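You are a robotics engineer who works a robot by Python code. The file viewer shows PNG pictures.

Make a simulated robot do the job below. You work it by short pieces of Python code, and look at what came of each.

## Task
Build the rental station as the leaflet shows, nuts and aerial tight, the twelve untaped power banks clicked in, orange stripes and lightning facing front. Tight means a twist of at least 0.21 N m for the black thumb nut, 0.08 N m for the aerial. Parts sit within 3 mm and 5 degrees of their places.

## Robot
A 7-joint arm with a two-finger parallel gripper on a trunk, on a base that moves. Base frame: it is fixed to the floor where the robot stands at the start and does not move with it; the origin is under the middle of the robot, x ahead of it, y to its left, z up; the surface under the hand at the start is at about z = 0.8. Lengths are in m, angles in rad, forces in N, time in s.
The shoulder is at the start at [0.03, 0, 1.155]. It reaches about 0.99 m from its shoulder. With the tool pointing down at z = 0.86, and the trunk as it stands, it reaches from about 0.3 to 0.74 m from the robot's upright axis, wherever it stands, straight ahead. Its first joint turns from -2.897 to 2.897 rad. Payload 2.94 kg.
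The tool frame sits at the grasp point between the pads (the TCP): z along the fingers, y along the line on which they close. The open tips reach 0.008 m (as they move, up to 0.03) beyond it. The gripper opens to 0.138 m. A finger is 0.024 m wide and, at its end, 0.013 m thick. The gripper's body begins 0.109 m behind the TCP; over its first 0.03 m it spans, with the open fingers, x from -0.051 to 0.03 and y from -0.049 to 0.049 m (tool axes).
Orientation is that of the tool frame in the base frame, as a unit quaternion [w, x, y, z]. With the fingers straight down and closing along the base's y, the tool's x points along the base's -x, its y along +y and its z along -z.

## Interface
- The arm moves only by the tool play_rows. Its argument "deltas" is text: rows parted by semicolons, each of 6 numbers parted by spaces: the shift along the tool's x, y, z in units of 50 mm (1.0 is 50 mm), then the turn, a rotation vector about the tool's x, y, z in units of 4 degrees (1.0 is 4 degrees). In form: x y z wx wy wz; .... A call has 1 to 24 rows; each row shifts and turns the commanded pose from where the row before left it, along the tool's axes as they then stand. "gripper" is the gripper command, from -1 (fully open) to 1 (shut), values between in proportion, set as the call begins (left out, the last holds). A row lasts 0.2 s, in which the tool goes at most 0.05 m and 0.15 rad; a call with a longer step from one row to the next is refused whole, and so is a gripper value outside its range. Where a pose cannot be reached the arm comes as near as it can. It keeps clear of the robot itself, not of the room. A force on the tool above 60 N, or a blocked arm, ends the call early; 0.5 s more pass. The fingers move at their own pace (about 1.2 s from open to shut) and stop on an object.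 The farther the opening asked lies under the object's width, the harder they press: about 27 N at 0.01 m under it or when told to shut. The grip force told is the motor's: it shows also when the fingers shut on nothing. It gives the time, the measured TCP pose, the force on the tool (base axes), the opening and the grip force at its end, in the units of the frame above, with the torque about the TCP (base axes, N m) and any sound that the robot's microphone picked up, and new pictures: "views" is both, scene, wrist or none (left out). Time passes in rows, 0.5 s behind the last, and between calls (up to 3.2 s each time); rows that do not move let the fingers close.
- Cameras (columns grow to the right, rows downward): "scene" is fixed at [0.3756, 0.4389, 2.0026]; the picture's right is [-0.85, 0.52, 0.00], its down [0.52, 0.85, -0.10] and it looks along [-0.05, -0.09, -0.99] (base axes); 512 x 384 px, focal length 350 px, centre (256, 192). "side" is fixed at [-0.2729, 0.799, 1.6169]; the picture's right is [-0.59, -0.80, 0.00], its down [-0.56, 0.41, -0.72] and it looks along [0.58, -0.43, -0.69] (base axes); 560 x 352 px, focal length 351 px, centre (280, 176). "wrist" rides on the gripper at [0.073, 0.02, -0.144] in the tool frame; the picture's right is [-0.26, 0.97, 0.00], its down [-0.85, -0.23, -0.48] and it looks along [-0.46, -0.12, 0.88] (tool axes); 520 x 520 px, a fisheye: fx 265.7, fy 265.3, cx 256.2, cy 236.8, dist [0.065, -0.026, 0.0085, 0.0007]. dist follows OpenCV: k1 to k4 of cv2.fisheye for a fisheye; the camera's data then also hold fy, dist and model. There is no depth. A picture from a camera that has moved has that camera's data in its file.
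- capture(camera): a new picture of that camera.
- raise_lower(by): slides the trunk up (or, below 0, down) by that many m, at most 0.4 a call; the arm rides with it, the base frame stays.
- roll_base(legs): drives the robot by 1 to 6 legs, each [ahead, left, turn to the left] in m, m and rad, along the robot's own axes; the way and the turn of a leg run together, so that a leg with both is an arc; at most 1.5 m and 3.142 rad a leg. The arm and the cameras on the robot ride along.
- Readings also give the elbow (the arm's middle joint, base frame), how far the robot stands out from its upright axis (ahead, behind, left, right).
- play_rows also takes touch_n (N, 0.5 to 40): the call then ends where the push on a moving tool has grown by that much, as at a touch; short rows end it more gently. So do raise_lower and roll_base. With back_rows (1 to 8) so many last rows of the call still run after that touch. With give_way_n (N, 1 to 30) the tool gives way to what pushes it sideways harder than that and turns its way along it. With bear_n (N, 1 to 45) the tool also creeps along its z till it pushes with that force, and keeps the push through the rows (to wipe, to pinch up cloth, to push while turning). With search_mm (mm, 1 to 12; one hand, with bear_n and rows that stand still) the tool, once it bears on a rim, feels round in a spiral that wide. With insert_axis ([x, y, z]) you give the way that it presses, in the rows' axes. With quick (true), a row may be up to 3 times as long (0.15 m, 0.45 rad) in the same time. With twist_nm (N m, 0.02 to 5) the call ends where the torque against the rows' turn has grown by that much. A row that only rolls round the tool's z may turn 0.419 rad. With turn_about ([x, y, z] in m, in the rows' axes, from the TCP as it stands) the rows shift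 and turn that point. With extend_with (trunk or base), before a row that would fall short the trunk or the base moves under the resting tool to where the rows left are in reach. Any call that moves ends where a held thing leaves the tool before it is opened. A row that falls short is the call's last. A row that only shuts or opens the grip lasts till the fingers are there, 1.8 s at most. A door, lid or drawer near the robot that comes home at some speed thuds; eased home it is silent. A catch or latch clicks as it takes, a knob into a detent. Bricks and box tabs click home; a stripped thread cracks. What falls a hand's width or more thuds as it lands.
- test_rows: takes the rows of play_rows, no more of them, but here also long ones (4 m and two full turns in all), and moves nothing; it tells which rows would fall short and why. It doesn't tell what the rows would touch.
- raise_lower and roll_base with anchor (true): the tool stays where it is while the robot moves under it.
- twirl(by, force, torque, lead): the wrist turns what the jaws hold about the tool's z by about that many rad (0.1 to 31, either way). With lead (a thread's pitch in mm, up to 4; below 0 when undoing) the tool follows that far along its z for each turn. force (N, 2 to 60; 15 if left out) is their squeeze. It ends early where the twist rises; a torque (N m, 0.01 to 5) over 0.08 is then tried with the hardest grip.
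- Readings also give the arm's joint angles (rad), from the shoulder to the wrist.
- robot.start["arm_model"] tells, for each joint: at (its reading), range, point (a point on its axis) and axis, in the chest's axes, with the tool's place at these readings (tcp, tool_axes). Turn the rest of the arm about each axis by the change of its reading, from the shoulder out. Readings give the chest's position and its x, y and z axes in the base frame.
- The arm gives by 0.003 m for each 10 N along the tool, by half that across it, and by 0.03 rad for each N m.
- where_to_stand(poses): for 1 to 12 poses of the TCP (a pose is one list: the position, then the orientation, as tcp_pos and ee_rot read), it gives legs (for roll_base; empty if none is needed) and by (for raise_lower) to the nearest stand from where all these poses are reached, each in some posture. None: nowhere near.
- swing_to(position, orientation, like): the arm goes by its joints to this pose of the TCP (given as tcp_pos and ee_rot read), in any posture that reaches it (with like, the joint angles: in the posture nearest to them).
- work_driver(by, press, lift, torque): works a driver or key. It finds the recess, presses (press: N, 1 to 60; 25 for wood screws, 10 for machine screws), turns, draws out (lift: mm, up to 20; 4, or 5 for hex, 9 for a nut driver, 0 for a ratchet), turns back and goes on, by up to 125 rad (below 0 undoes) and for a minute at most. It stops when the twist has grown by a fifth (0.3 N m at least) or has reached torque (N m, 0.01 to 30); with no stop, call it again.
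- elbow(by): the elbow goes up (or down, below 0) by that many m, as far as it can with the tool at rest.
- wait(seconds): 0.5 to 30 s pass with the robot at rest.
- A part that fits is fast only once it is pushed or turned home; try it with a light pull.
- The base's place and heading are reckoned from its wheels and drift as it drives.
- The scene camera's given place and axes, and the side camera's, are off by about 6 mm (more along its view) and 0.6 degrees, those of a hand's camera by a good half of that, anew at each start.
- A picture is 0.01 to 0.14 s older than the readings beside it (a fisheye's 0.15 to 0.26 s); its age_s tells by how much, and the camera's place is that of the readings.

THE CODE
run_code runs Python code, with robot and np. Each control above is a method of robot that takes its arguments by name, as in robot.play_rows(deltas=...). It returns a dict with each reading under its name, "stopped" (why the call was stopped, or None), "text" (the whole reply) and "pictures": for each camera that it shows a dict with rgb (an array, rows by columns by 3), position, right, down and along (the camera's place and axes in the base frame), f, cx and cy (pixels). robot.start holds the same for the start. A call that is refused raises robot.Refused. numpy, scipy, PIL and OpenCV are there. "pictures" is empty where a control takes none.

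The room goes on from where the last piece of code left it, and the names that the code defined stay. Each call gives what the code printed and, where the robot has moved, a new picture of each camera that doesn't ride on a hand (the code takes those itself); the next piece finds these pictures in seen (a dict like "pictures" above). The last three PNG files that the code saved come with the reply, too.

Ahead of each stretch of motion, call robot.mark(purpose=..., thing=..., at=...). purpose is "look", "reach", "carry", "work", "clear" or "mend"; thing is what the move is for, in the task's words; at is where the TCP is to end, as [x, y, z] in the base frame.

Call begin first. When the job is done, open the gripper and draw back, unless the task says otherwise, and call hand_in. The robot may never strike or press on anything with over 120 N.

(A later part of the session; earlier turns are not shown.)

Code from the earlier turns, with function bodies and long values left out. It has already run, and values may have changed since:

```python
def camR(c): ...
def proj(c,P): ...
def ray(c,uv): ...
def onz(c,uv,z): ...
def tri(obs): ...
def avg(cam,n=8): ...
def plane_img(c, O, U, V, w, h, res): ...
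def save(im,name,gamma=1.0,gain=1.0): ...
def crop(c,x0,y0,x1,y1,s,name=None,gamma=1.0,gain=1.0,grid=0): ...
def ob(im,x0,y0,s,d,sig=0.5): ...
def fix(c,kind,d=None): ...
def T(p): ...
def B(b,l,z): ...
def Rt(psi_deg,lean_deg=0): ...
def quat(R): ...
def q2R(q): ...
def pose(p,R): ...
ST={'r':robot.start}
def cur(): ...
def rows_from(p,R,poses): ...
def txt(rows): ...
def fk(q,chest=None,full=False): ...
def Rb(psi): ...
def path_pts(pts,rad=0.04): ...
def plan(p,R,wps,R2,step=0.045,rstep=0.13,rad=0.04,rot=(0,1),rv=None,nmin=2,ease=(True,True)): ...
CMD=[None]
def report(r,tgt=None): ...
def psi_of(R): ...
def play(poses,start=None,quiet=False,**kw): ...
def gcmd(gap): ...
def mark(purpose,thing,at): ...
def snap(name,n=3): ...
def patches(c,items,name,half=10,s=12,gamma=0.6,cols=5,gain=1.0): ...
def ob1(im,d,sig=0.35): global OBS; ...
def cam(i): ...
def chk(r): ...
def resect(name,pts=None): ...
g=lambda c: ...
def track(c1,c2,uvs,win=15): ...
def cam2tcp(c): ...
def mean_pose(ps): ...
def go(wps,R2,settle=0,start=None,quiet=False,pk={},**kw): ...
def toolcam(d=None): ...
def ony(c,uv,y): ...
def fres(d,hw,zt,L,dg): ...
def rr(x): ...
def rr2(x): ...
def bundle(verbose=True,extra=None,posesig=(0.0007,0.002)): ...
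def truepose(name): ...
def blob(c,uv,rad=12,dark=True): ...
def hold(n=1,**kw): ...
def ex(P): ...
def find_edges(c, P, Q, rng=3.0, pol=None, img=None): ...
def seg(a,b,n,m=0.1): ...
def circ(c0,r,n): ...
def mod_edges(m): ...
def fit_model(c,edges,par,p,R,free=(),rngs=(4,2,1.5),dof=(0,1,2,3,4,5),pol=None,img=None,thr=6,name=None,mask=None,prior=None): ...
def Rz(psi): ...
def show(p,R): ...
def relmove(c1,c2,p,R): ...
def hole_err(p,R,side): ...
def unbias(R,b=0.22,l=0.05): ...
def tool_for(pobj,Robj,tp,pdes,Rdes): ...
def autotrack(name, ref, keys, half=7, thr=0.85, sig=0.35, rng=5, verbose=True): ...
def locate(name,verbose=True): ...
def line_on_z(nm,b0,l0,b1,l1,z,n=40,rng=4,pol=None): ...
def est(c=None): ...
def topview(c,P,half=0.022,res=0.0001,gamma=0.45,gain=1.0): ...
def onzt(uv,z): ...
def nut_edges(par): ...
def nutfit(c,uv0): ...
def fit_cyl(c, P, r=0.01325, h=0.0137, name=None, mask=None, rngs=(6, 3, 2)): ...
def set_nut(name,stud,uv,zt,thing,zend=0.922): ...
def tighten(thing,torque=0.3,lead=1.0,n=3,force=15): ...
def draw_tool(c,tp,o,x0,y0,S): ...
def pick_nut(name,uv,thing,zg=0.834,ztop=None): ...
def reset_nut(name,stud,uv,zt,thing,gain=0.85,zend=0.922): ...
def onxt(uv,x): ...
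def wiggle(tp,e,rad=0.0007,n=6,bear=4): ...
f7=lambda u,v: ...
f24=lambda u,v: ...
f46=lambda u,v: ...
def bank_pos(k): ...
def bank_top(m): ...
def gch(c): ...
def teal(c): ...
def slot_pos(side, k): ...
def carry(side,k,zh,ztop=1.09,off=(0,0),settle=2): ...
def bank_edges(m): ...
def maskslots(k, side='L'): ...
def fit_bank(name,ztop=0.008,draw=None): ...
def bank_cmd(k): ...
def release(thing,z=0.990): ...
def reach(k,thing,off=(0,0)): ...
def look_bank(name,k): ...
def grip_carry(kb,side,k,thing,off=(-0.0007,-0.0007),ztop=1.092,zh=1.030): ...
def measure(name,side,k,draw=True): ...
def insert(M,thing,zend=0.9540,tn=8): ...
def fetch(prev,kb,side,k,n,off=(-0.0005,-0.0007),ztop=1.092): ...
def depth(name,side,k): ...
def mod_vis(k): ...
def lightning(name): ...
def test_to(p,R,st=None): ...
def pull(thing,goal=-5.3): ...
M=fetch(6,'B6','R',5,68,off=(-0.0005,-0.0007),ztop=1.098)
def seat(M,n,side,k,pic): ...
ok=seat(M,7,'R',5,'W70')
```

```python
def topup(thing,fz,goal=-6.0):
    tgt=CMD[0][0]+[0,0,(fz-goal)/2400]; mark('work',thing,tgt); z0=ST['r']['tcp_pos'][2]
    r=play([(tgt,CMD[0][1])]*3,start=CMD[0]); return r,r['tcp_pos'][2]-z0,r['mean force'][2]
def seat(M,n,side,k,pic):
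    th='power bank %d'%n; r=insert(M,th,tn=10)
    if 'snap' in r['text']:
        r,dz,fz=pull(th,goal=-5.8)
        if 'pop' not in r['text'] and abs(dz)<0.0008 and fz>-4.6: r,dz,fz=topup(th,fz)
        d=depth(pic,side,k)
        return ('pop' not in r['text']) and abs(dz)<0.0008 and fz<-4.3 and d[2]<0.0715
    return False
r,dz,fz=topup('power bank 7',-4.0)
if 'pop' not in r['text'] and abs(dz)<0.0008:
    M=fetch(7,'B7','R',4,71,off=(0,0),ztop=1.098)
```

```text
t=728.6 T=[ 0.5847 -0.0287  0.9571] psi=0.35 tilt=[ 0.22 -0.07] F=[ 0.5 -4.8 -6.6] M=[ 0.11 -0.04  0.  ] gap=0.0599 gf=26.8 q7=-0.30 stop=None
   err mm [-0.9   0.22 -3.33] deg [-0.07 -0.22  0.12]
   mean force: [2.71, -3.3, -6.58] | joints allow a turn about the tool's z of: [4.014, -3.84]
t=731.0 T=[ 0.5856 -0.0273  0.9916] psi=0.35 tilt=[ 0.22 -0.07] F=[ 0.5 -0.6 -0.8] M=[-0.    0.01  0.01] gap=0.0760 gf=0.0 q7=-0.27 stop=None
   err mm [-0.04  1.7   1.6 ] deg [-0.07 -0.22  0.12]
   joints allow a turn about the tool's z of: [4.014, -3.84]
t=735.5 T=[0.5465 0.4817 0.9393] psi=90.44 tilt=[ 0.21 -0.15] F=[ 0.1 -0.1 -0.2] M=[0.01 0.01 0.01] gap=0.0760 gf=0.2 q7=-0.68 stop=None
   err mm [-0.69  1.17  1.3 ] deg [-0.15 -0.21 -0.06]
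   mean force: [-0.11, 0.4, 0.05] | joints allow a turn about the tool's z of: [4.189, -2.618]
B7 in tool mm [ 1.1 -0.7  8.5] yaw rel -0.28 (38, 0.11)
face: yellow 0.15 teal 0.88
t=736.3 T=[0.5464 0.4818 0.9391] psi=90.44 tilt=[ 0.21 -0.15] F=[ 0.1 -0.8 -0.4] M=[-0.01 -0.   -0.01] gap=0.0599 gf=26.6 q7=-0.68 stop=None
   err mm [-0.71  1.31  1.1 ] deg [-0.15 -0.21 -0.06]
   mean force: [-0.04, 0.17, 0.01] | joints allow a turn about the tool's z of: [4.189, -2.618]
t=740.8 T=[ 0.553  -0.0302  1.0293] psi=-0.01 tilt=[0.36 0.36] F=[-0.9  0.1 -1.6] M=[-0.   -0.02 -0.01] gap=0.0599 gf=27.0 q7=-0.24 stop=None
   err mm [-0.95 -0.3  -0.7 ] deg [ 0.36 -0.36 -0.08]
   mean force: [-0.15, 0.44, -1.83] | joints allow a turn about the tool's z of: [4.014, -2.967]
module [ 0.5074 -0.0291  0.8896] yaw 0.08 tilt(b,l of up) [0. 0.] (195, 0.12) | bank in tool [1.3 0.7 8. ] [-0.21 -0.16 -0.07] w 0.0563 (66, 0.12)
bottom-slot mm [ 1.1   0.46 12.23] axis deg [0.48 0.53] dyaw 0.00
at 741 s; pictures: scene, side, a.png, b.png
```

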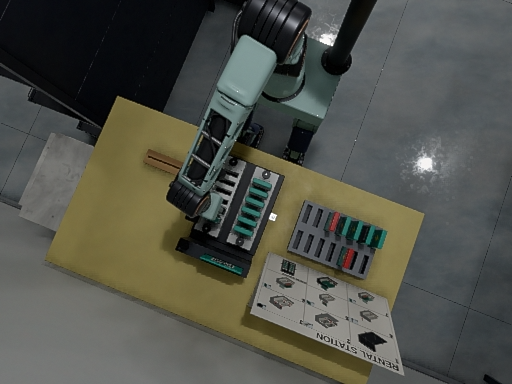

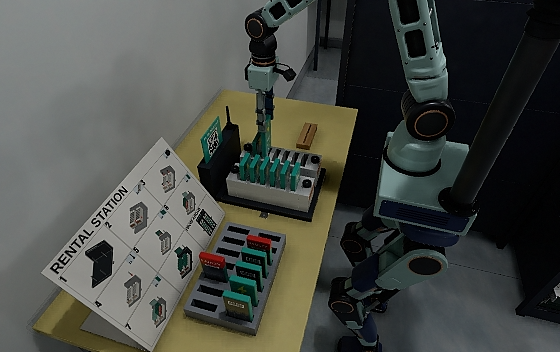

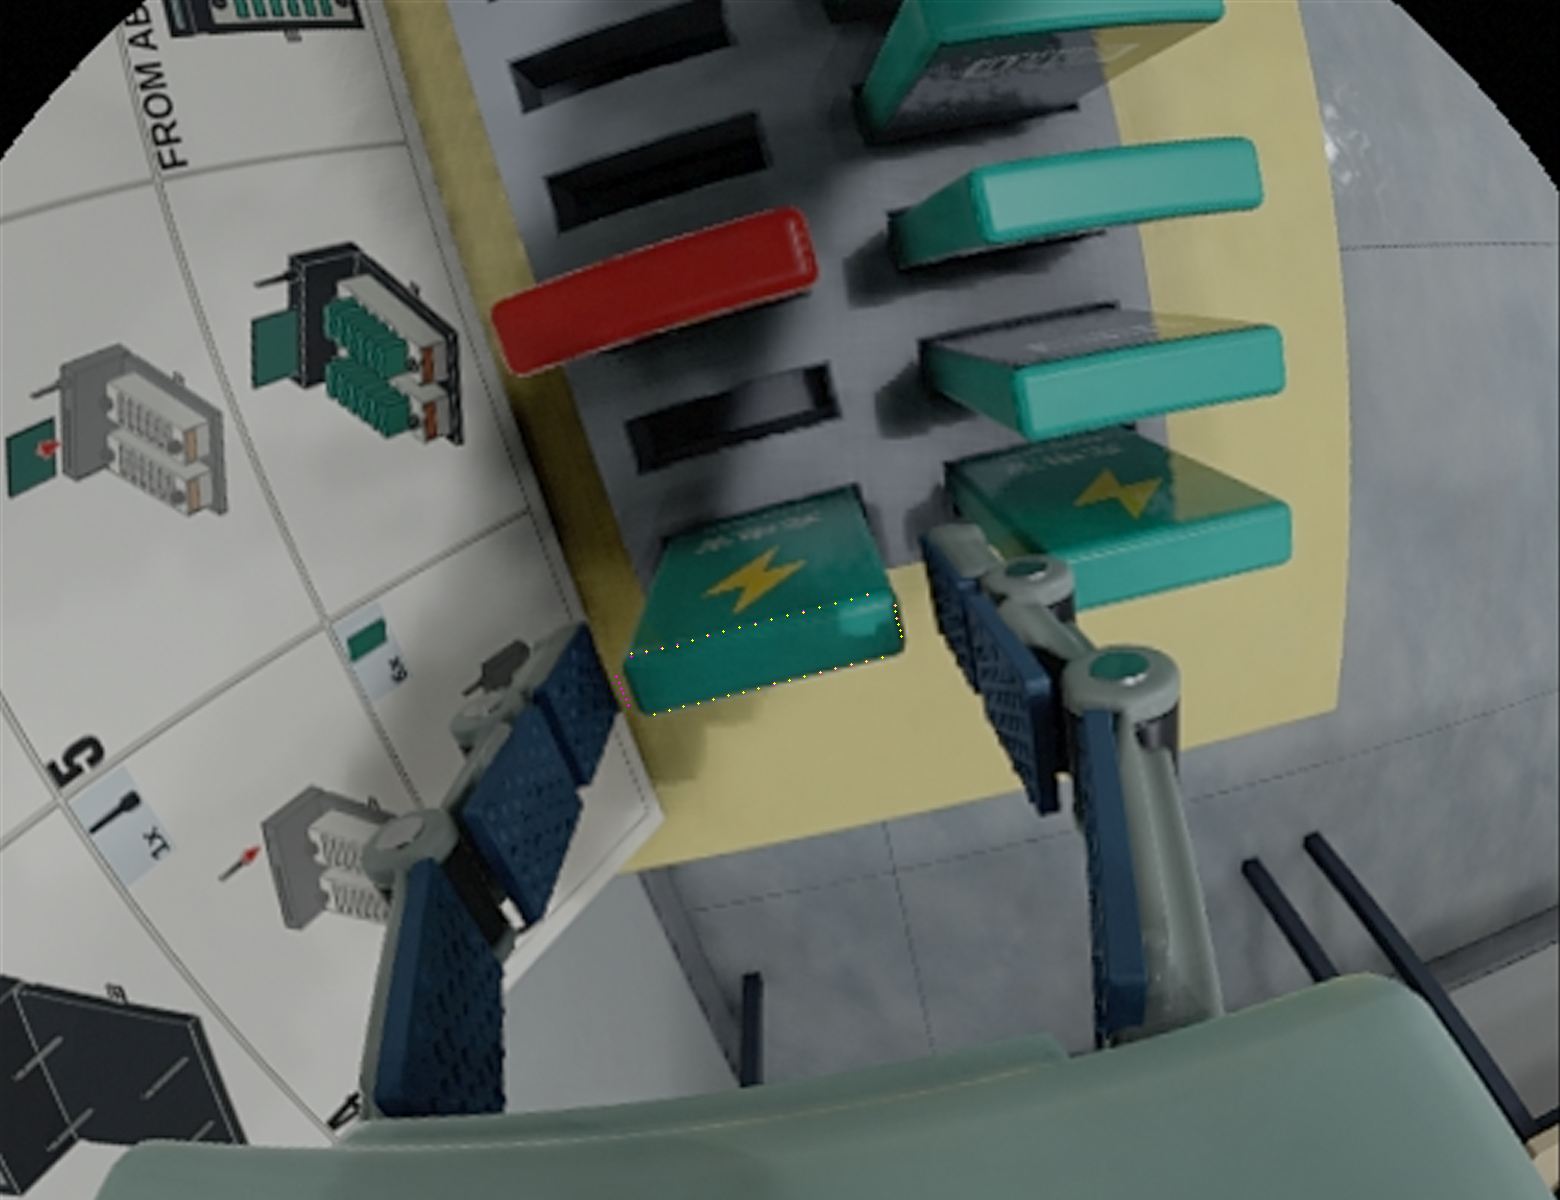

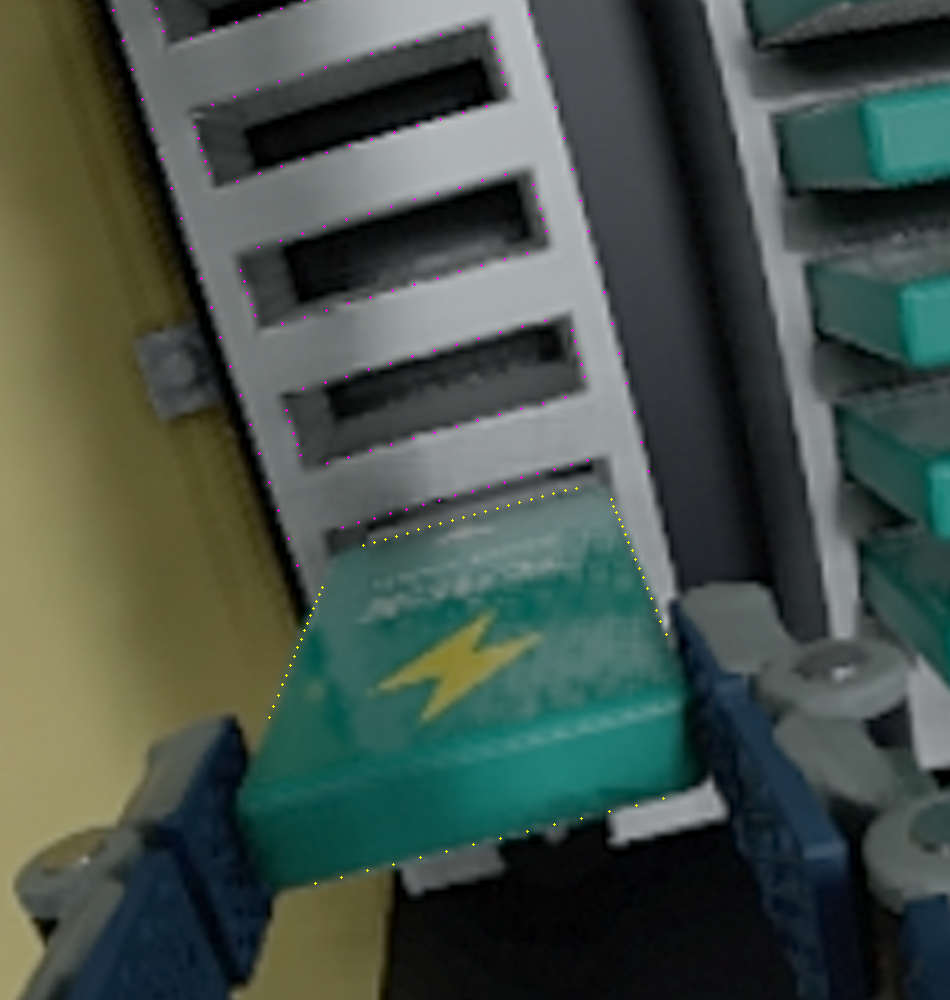

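```python
ok=seat(M,8,'R',4,'W73'); print(ok)
if ok: M=fetch(8,'F4','R',3,74,off=(0,0),ztop=1.098)
```

```text
t=744.9 T=[ 0.5531 -0.0285  0.9594] psi=-0.01 tilt=[0.29 0.14] F=[-1.2  2.9  0.1] M=[-0.06 -0.02  0.  ] gap=0.0599 gf=27.0 q7=-0.31 stop=stopped in row 9: the force on the tool changed by as much as was asked; the commanded pose now lies on the row's line, as far along as the tool got
   err mm [-0.1   1.88  5.4 ] deg [ 0.14 -0.29 -0.08]
   joints allow a turn about the tool's z of: [4.014, -3.84] | heard: snap | stopped in row 9: the force on the tool changed by as much as was asked; the commanded pose now lies on the row's line, as far along as the tool got
t=745.5 T=[ 0.553  -0.0284  0.9594] psi=-0.01 tilt=[0.29 0.14] F=[-0.8  1.7 -5. ] M=[ 0.01 -0.06  0.  ] gap=0.0599 gf=26.5 q7=-0.30 stop=None
   err mm [-0.18  1.94 -2.36] deg [ 0.14 -0.29 -0.08]
   mean force: [-2.11, 1.32, -4.6] | joints allow a turn about the tool's z of: [4.014, -3.84]
asked 2.4 mm, rise 0.00 mm Fz -4.6
tcp-slot mm [ 0.  -0.1 70.5] (193, 0.19)
True
t=748.0 T=[ 0.554  -0.0312  0.9913] psi=-0.01 tilt=[0.29 0.14] F=[ 0.   1.  -0.5] M=[ 0.02 -0.04 -0.01] gap=0.0758 gf=0.2 q7=-0.28 stop=None
   err mm [ 0.85 -0.84  1.3 ] deg [ 0.14 -0.29 -0.08]
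   joints allow a turn about the tool's z of: [4.014, -3.84]
t=752.6 T=[0.459  0.3667 0.9386] psi=90.59 tilt=[0.1  0.05] F=[0.7 0.2 0.5] M=[ 0.01 -0.01  0.03] gap=0.0758 gf=0.1 q7=-0.70 stop=None
   err mm [1.14 0.34 0.6 ] deg [ 0.05 -0.1   0.09]
   mean force: [0.07, 0.57, 0.16] | joints allow a turn about the tool's z of: [4.538, -3.142]
F4 in tool mm [-0.5 -0.5  8.5] yaw rel -0.05 (30, 0.13)
F5 in tool mm [-38.2   1.    8.5] yaw rel 0.08 (35, 0.21)
face: yellow 0.16 teal 0.83
t=753.4 T=[0.4589 0.3669 0.9387] psi=90.59 tilt=[0.2 0.1] F=[-0.1  0.1  0.8] M=[-0.02  0.01 -0.02] gap=0.0599 gf=27.0 q7=-0.70 stop=None
   err mm [0.98 0.46 0.7 ] deg [ 0.1  -0.2   0.09]
   mean force: [0.09, 0.03, -0.07] | joints allow a turn about the tool's z of: [4.538, -3.142]
t=757.8 T=[ 0.5256 -0.0304  1.0311] psi=0.24 tilt=[ 0.22 -0.07] F=[ 0.3 -0.8 -2.4] M=[0.03 0.01 0.  ] gap=0.0599 gf=27.3 q7=-0.23 stop=None
   err mm [ 2.29 -0.43  1.1 ] deg [-0.07 -0.22  0.17]
   mean force: [0.03, 0.15, -1.9] | joints allow a turn about the tool's z of: [4.189, -2.967]
module [ 0.5061 -0.0299  0.8903] yaw 0.03 tilt(b,l of up) [0. 0.] (156, 0.13) | bank in tool [-0.   0.4  8. ] [-0.29  0.16  0.07] w 0.0569 (66, 0.12)
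bottom-slot mm [ 2.71 -0.13 12.33] axis deg [0.08 0.13] dyaw 0.05
at 758 s; pictures: scene, side, a.png, b.png
```

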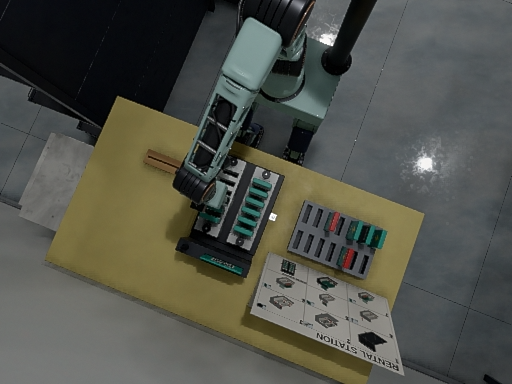

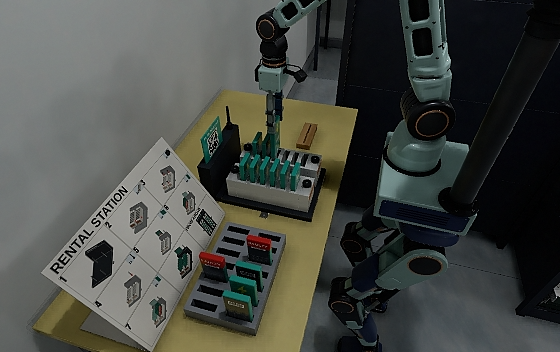

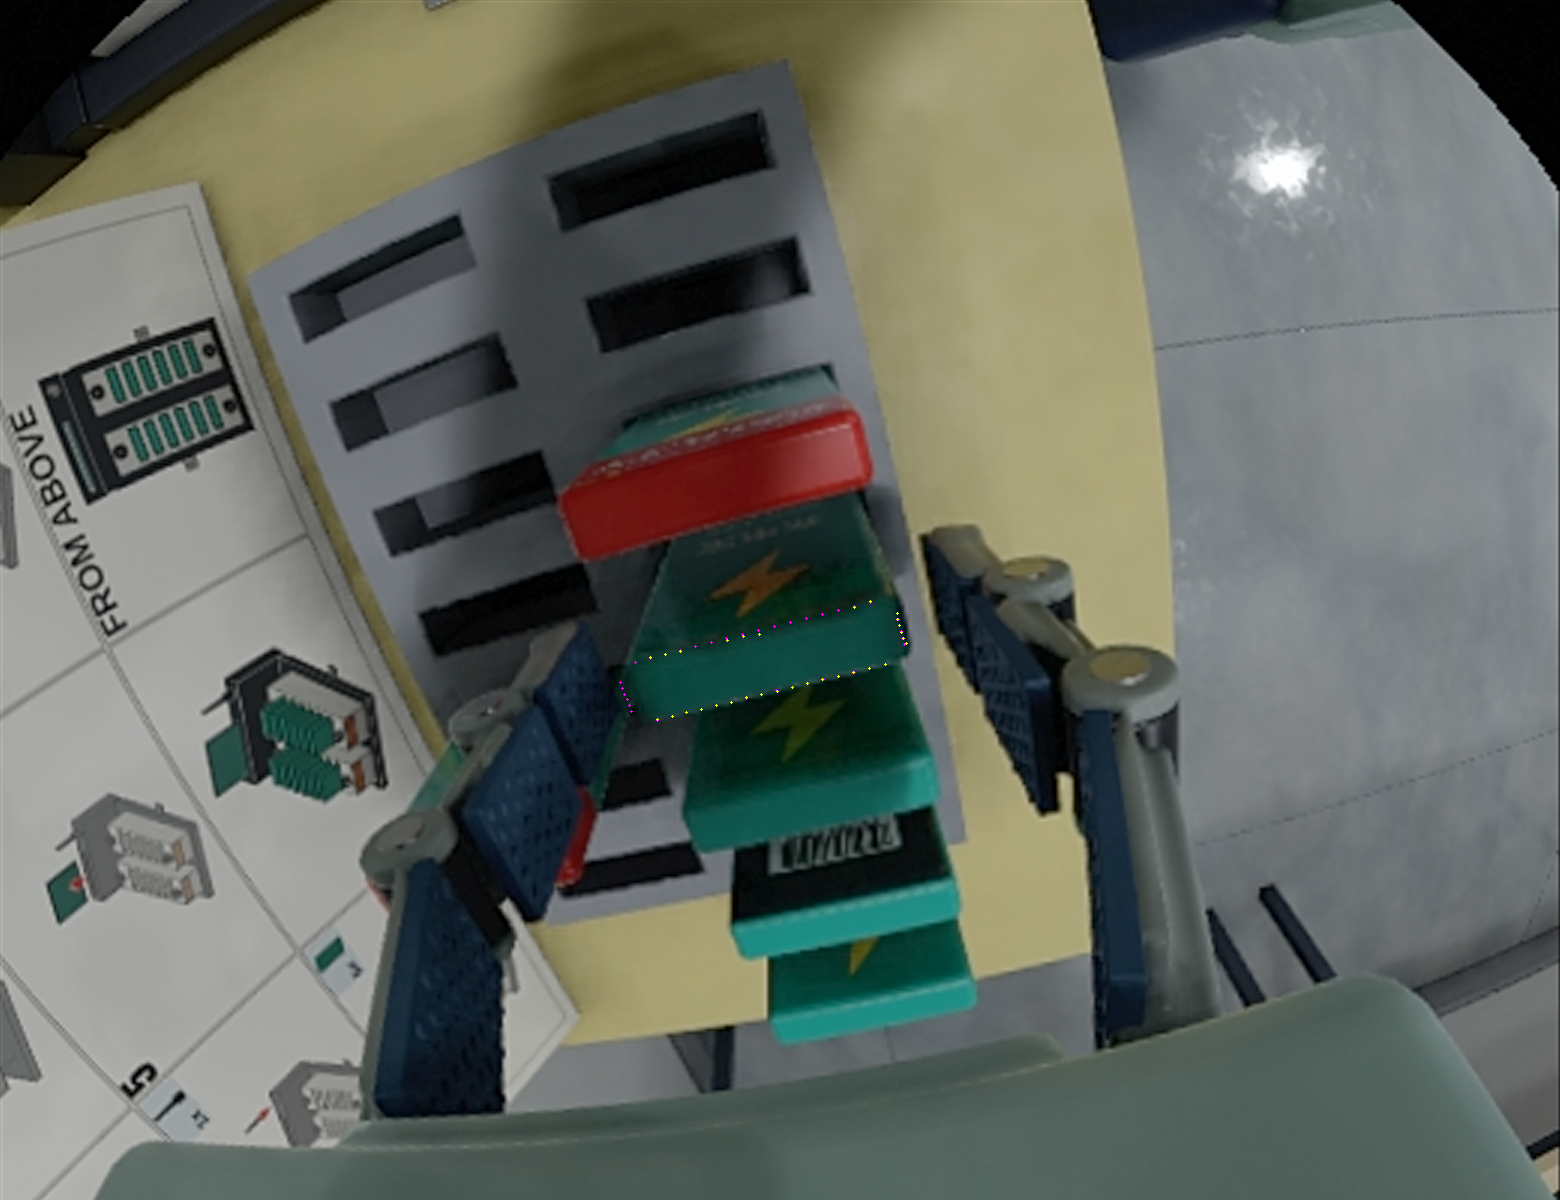

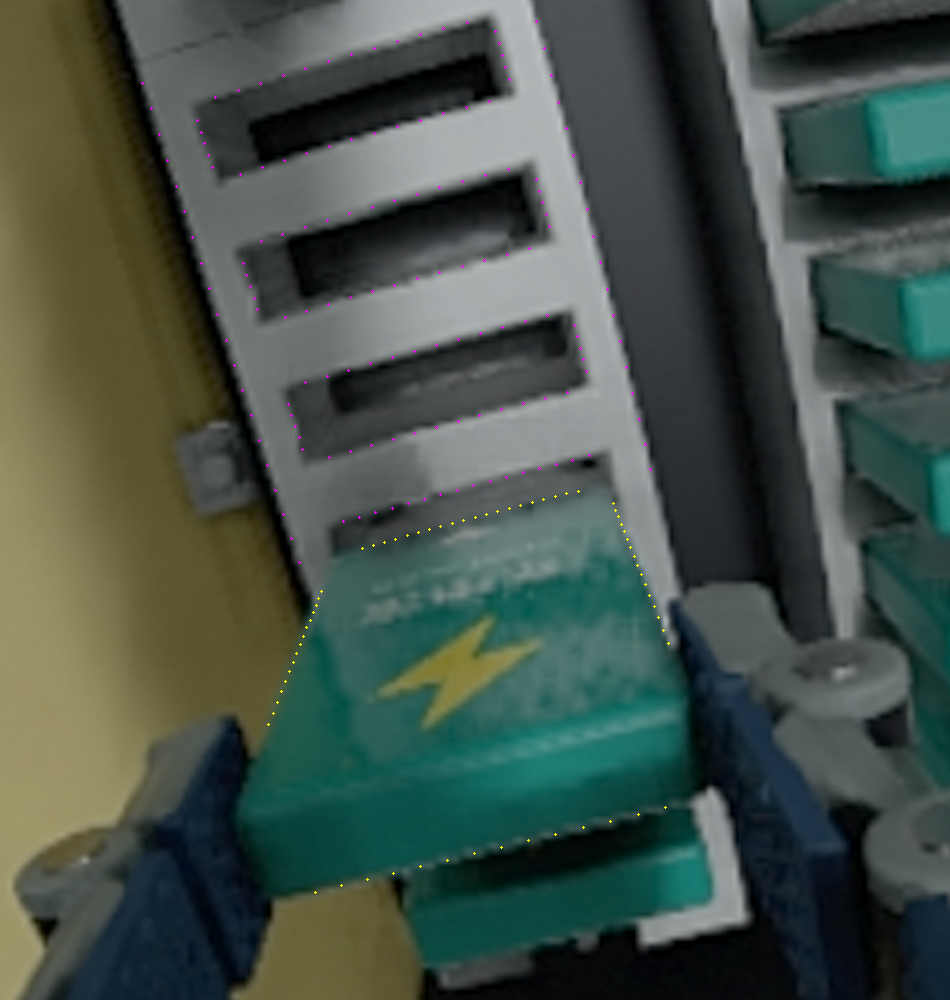

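```python
ok=seat(M,9,'R',3,'W76'); print(ok)
if ok: M=fetch(9,'F5','R',2,77,off=(-0.001,0),ztop=1.098)
```

```text
t=761.9 T=[ 0.5216 -0.0296  0.958 ] psi=0.24 tilt=[ 0.29 -0.22] F=[ 0.1 -0.3  0.8] M=[ 0.01 -0.06 -0.03] gap=0.0599 gf=27.4 q7=-0.29 stop=stopped in row 9: the force on the tool changed by as much as was asked; the commanded pose now lies on the row's line, as far along as the tool got
   err mm [0.74 0.18 4.  ] deg [-0.22 -0.29  0.23]
   joints allow a turn about the tool's z of: [4.014, -3.84] | heard: snap | stopped in row 9: the force on the tool changed by as much as was asked; the commanded pose now lies on the row's line, as far along as the tool got
t=762.5 T=[ 0.5215 -0.0297  0.958 ] psi=0.24 tilt=[ 0.29 -0.22] F=[ 3.7 -1.2 -7.8] M=[-0.02 -0.05  0.  ] gap=0.0599 gf=27.1 q7=-0.29 stop=None
   err mm [ 0.68  0.1  -2.5 ] deg [-0.22 -0.29  0.23]
   mean force: [3.32, 1.04, -7.79] | joints allow a turn about the tool's z of: [4.014, -3.84]
asked 2.5 mm, rise 0.00 mm Fz -7.79
tcp-slot mm [-0.3  0.  69.1] (157, 0.15)
True
t=765.5 T=[ 0.5206 -0.0294  0.99  ] psi=0.10 tilt=[ 0.29 -0.22] F=[ 0.8  0.5 -1.5] M=[-0.05 -0.01  0.  ] gap=0.0759 gf=0.0 q7=-0.25 stop=None
   err mm [-0.3   0.46  0.  ] deg [-0.22 -0.29  0.08]
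   joints allow a turn about the tool's z of: [4.189, -2.967]
t=769.9 T=[0.4582 0.4051 0.9369] psi=90.44 tilt=[0.1  0.05] F=[-0.1 -0.  -0.2] M=[-0.02 -0.01  0.01] gap=0.0759 gf=0.0 q7=-0.63 stop=None
   err mm [ 0.56  0.9  -1.1 ] deg [ 0.05 -0.1  -0.06]
   mean force: [0.06, 0.12, -0.25] | joints allow a turn about the tool's z of: [4.538, -3.142]
F5 in tool mm [-0.1 -0.6  8.5] yaw rel -0.13 (26, 0.13)
F6 in tool mm [-37.8   0.6   8.5] yaw rel -0.18 (43, 0.32)
face: yellow 0.14 teal 0.88
t=770.7 T=[0.4581 0.4051 0.9371] psi=90.44 tilt=[0.1  0.05] F=[-0.8 -0.1 -0.3] M=[-0.03  0.01  0.  ] gap=0.0602 gf=27.5 q7=-0.63 stop=None
   err mm [ 0.42  0.88 -0.9 ] deg [ 0.05 -0.1  -0.06]
   mean force: [-0.21, -0.03, 0.13] | joints allow a turn about the tool's z of: [4.538, -3.142]
t=775.2 T=[ 0.4919 -0.0304  1.0307] psi=-0.01 tilt=[-0.15 -0.07] F=[-0.3 -0.1 -1.3] M=[0.   0.05 0.02] gap=0.0602 gf=26.6 q7=-0.20 stop=None
   err mm [ 0.37 -0.42  0.7 ] deg [-0.07  0.15 -0.08]
   mean force: [0.12, 0.45, -1.7] | joints allow a turn about the tool's z of: [3.316, -2.793]
module [ 0.5057 -0.0294  0.8901] yaw 0.14 tilt(b,l of up) [0. 0.] (138, 0.11) | bank in tool [-0.4  0.4  8. ] [-0.21  0.48  0.17] w 0.0569 (65, 0.12)
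bottom-slot mm [ 1.06  0.3  12.51] axis deg [-0.51  0.26] dyaw -0.17
at 775 s; pictures: scene, side, a.png, b.png
```

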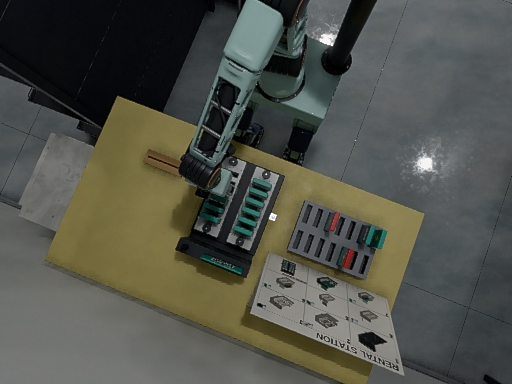

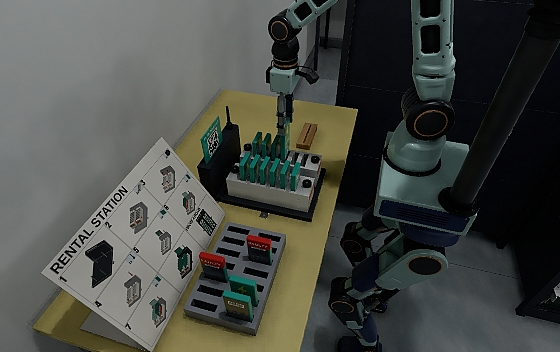

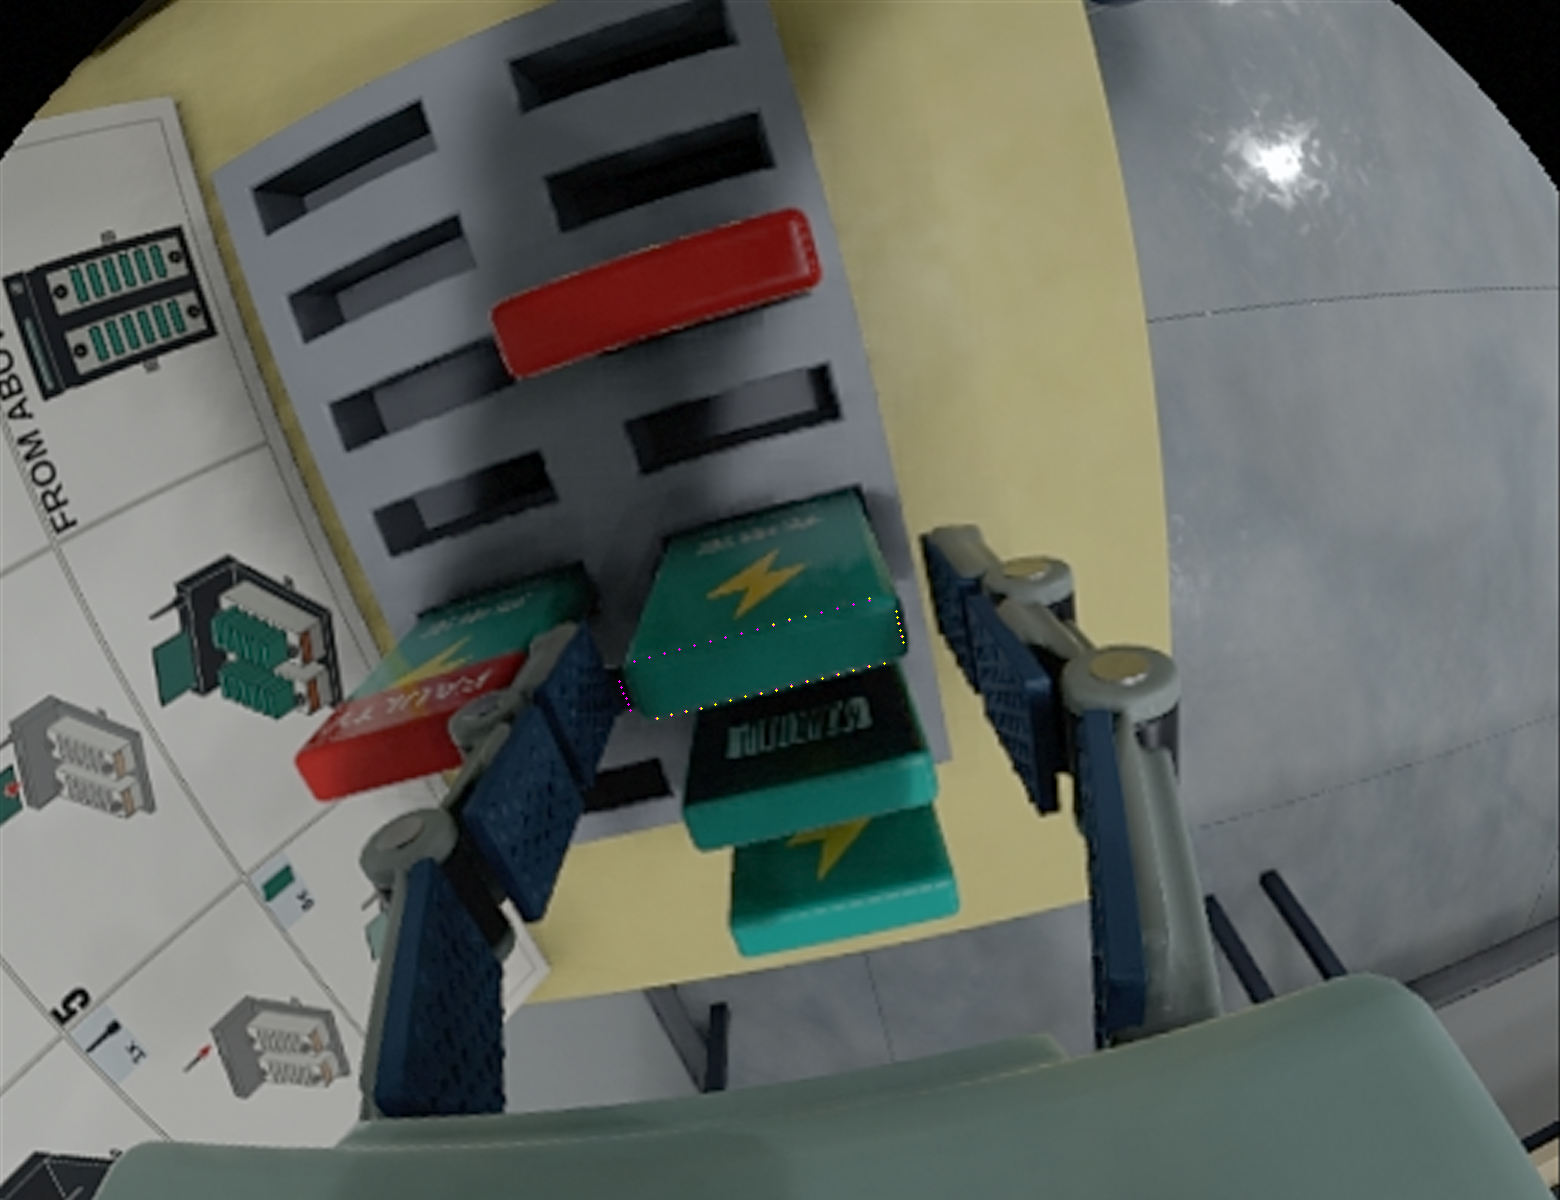

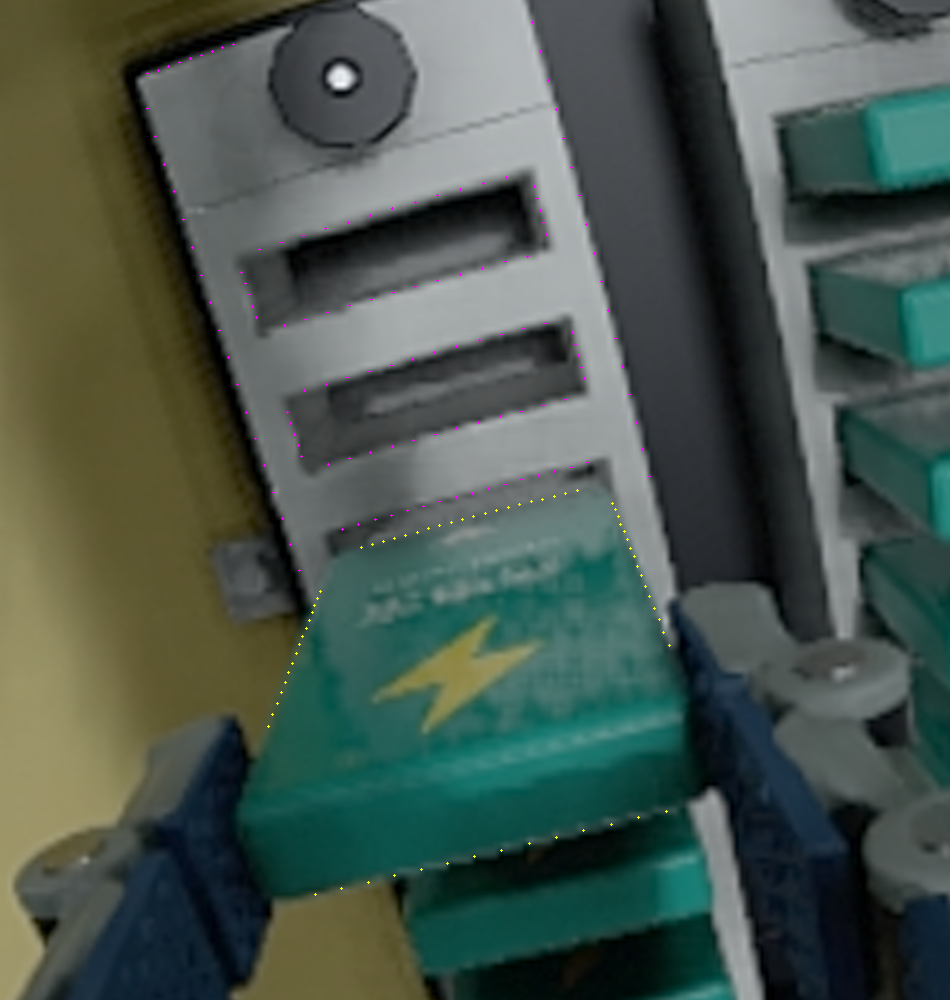

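```python
th='power bank 10'
r=insert(M,th,tn=10)
if 'snap' in r['text']:
    r,dz,fz=pull(th,goal=-6.3)
    while 'pop' not in r['text'] and abs(dz)<0.0008 and fz>-12.0:
        r,dz,fz=topup(th,0,goal=-1.7)
    d=depth('W79','R',2)
```

```text
t=778.8 T=[ 0.4905 -0.0291  0.9574] psi=-0.01 tilt=[0.15 0.07] F=[-0.3  1.9  7. ] M=[-0.05 -0.01  0.03] gap=0.0602 gf=26.4 q7=-0.29 stop=None
   err mm [-0.27  1.19  3.4 ] deg [ 0.07 -0.14 -0.26]
   joints allow a turn about the tool's z of: [4.189, -3.84] | heard: snap
t=779.5 T=[ 0.4905 -0.0291  0.9574] psi=-0.01 tilt=[ 0.11 -0.04] F=[-1.9  2.3  2.9] M=[-0.05 -0.07 -0.04] gap=0.0602 gf=26.7 q7=-0.29 stop=None
   err mm [-0.27  1.19  0.9 ] deg [-0.04 -0.11 -0.26]
   mean force: [-2.81, 1.48, 2.89] | joints allow a turn about the tool's z of: [4.189, -3.84]
asked 2.5 mm, rise 0.00 mm Fz 2.89
t=780.2 T=[ 0.4905 -0.0291  0.9574] psi=-0.01 tilt=[ 0.11 -0.04] F=[-1.5  2.6  0.3] M=[-0.06 -0.05 -0.01] gap=0.0602 gf=27.1 q7=-0.29 stop=None
   err mm [-0.27  1.19  0.19] deg [-0.04 -0.11 -0.26]
   mean force: [-2.18, 1.47, 0.15] | joints allow a turn about the tool's z of: [4.189, -3.84]
t=780.9 T=[ 0.4906 -0.029   0.9574] psi=-0.01 tilt=[ 0.11 -0.04] F=[-0.1  0.4 -0.3] M=[-0.03 -0.05 -0.05] gap=0.0602 gf=26.5 q7=-0.29 stop=None
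   err mm [-0.21  1.27 -0.52] deg [-0.04 -0.11 -0.26]
   mean force: [-0.78, 0.7, -0.18] | joints allow a turn about the tool's z of: [4.189, -3.84]
t=781.6 T=[ 0.4906 -0.029   0.9574] psi=-0.01 tilt=[ 0.11 -0.04] F=[-0.4  0.9 -3.1] M=[-0.02 -0.11 -0.01] gap=0.0602 gf=26.9 q7=-0.29 stop=None
   err mm [-0.21  1.27 -1.22] deg [-0.04 -0.11 -0.26]
   mean force: [-0.2, 0.69, -2.63] | joints allow a turn about the tool's z of: [4.189, -3.84]
t=782.3 T=[ 0.4906 -0.029   0.9574] psi=-0.01 tilt=[ 0.11 -0.04] F=[-0.1  0.4 -5.5] M=[-0.06 -0.05  0.01] gap=0.0602 gf=27.4 q7=-0.29 stop=None
   err mm [-0.21  1.27 -1.93] deg [-0.04 -0.11 -0.26]
   mean force: [-0.33, 0.18, -5.83] | joints allow a turn about the tool's z of: [4.189, -3.84]
t=783.0 T=[ 0.4906 -0.029   0.9574] psi=-0.01 tilt=[ 0.11 -0.04] F=[-0.8 -0.  -6.4] M=[-0.09 -0.1  -0.03] gap=0.0602 gf=27.3 q7=-0.29 stop=None
   err mm [-0.21  1.27 -2.64] deg [-0.04 -0.11 -0.26]
   mean force: [-0.63, -0.37, -5.42] | joints allow a turn about the tool's z of: [4.189, -3.84]
t=783.7 T=[ 0.4922 -0.03    0.9609] psi=-0.01 tilt=[0. 0.] F=[-0.2  0.2 -1.1] M=[0.01 0.01 0.  ] gap=0.0602 gf=26.6 q7=-0.29 stop=None
   err mm [1.42 0.28 0.15] deg [ 0.    0.   -0.26]
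   mean force: [-0.1, 0.16, -1.62] | joints allow a turn about the tool's z of: [4.189, -3.84] | heard: pop
tcp-slot mm [ 0.1 -0.1 71.9] (129, 0.16)
at 784 s; pictures: scene, side
```

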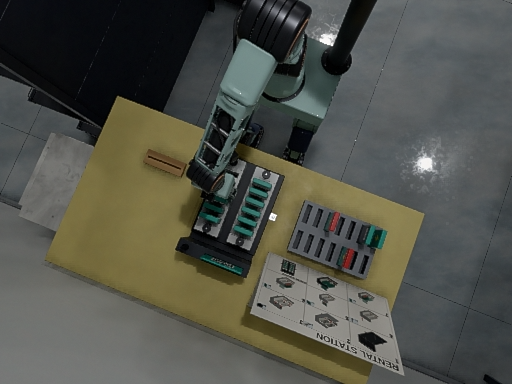

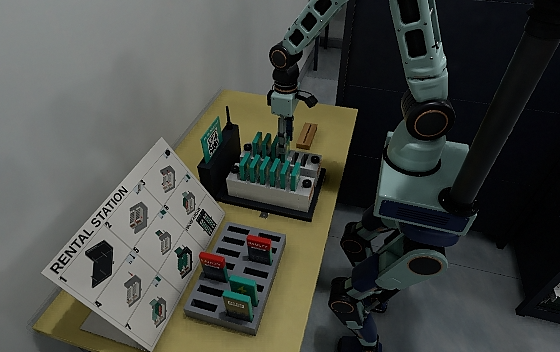

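```python
def pull(thing,goal=-5.0):
    r0=ST['r']; f0=r0['wrist_force'][2]; z0=r0['tcp_pos'][2]
    dzc=float(np.clip((f0-goal)/2700,0.0006,0.0021)) if r0['stopped'] else float(np.clip((f0-goal)/2300,0.0006,z0+0.002-CMD[0][0][2]))
    tgt=CMD[0][0]+[0,0,dzc]; mark('work',thing,tgt)
    r=play([(tgt,CMD[0][1])]*3,start=CMD[0]); f=r['mean force']
    print('asked %.1f mm, rise %.2f mm'%(dzc*1000,(r['tcp_pos'][2]-z0)*1000),'Fz',f[2]); return r,r['tcp_pos'][2]-z0,f[2]
p0,R0=CMD[0]; xy=p0+B(-0.0002,0.0003,0)
tgt=np.r_[xy[:2],0.978]; mark('mend',th,tgt)
r=go([tgt],R0,pk=dict(step=0.012))
tgt=np.r_[xy[:2],0.9525]; mark('mend',th,tgt)
r=play([(np.r_[xy[:2],z],R0) for z in (0.974,0.968,0.963,0.959,0.956,0.9525)],start=CMD[0],touch_n=10)
if r['stopped']: CMD[0]=(np.r_[xy[:2],r['tcp_pos'][2]],R0)
if 'snap' in r['text']: r,dz,fz=pull(th)
d=depth('W80','R',2)
```

```text
t=784.9 T=[ 0.4907 -0.0286  0.9785] psi=0.20 tilt=[-0.04 -0.11] F=[-0.4  0.3 -1.6] M=[ 0.   -0.06  0.  ] gap=0.0602 gf=26.7 q7=-0.26 stop=None
   err mm [0.07 1.41 0.5 ] deg [-0.11  0.04 -0.04]
   joints allow a turn about the tool's z of: [4.189, -2.967]
t=786.9 T=[ 0.4918 -0.0297  0.9579] psi=-0.01 tilt=[ 0.11 -0.04] F=[-0.4  0.4  0.3] M=[-0.04 -0.04  0.01] gap=0.0602 gf=27.2 q7=-0.29 stop=stopped in row 6: the force on the tool changed by as much as was asked; the commanded pose now lies on the row's line, as far along as the tool got
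   err mm [1.23 0.28 5.4 ] deg [-0.04 -0.11 -0.26]
   joints allow a turn about the tool's z of: [4.189, -3.84] | heard: snap | stopped in row 6: the force on the tool changed by as much as was asked; the commanded pose now lies on the row's line, as far along as the tool got
t=787.5 T=[ 0.4918 -0.0297  0.9579] psi=-0.01 tilt=[ 0.11 -0.04] F=[ 0.3  0.4 -6.9] M=[-0.1  -0.08  0.  ] gap=0.0602 gf=26.7 q7=-0.29 stop=None
   err mm [ 1.23  0.28 -1.96] deg [-0.04 -0.11 -0.26]
   mean force: [-0.32, 0.43, -5.59] | joints allow a turn about the tool's z of: [4.189, -3.84]
asked 2.0 mm, rise 0.00 mm Fz -5.59
tcp-slot mm [-0.3  0.1 68.8] (134, 0.18)
at 788 s; pictures: scene, side
```

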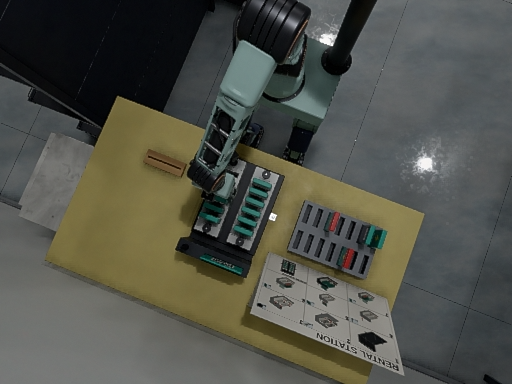

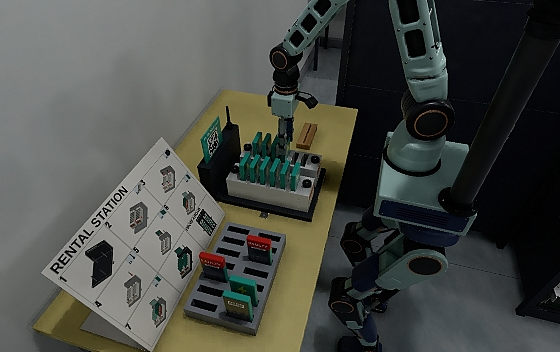

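```python
def seat(M,n,side,k,pic):
    th='power bank %d'%n; r=insert(M,th,zend=0.9530,tn=9)
    if 'snap' in r['text']:
        r,dz,fz=pull(th)
        if 'pop' not in r['text'] and abs(dz)<0.0008 and fz>-3.6: r,dz,fz=topup(th,fz,goal=-5.0)
        d=depth(pic,side,k)
        return ('pop' not in r['text']) and abs(dz)<0.0008 and fz<-3.4 and d[2]<0.0715
    return False
M=fetch(10,'F6','R',1,81,off=(-0.0005,0),ztop=1.098)
```

```text
t=790.2 T=[ 0.4894 -0.0292  0.9897] psi=-0.01 tilt=[ 0.11 -0.04] F=[ 0.1  0.6 -0.1] M=[-0.01 -0.    0.01] gap=0.0760 gf=0.1 q7=-0.24 stop=None
   err mm [-1.19  0.73 -0.3 ] deg [-0.04 -0.11 -0.26]
   joints allow a turn about the tool's z of: [4.189, -2.967]
t=794.7 T=[0.458  0.4431 0.9393] psi=-89.31 tilt=[0.15 0.21] F=[1.  0.5 0.5] M=[-0.02 -0.02  0.01] gap=0.0760 gf=0.1 q7=2.32 stop=None
   err mm [0.6  1.12 1.3 ] deg [ 0.21 -0.15  0.19]
   mean force: [-0.12, 0.16, 0.04] | joints allow a turn about the tool's z of: [1.222, -6.283]
F6 in tool mm [ 1.  -0.   8.5] yaw rel 0.12 (29, 0.08)
F7 in tool mm [38.4 -0.7  8.6] yaw rel 0.06 (44, 0.26)
face: yellow 0.12 teal 0.98
t=795.5 T=[0.4579 0.4433 0.9394] psi=-89.31 tilt=[0.31 0.15] F=[0.4 0.5 0.2] M=[ 0.01 -0.03  0.03] gap=0.0601 gf=26.9 q7=2.32 stop=None
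   err mm [0.5  1.32 1.4 ] deg [ 0.15 -0.31  0.19]
   mean force: [-0.09, -0.06, 0.52] | joints allow a turn about the tool's z of: [1.222, -6.283]
t=800.0 T=[ 0.4597 -0.0309  1.0308] psi=-0.27 tilt=[ 0.11 -0.04] F=[-0.3 -0.1 -0.9] M=[-0.02  0.04 -0.02] gap=0.0601 gf=27.0 q7=-0.21 stop=None
   err mm [-1.7  -0.93  0.8 ] deg [-0.04 -0.11 -0.34]
   mean force: [-0.37, 0.24, -1.57] | joints allow a turn about the tool's z of: [4.363, -2.793]
module [ 0.5042 -0.0308  0.8907] yaw 0.07 tilt(b,l of up) [0. 0.] (100, 0.12) | bank in tool [1.2 0.6 8. ] [ 0.23 -0.11  0.24] w 0.0566 (66, 0.13)
bottom-slot mm [-0.15 -1.09 13.19] axis deg [ 0.16 -0.26] dyaw -0.39
at 800 s; pictures: scene, side, a.png, b.png
```

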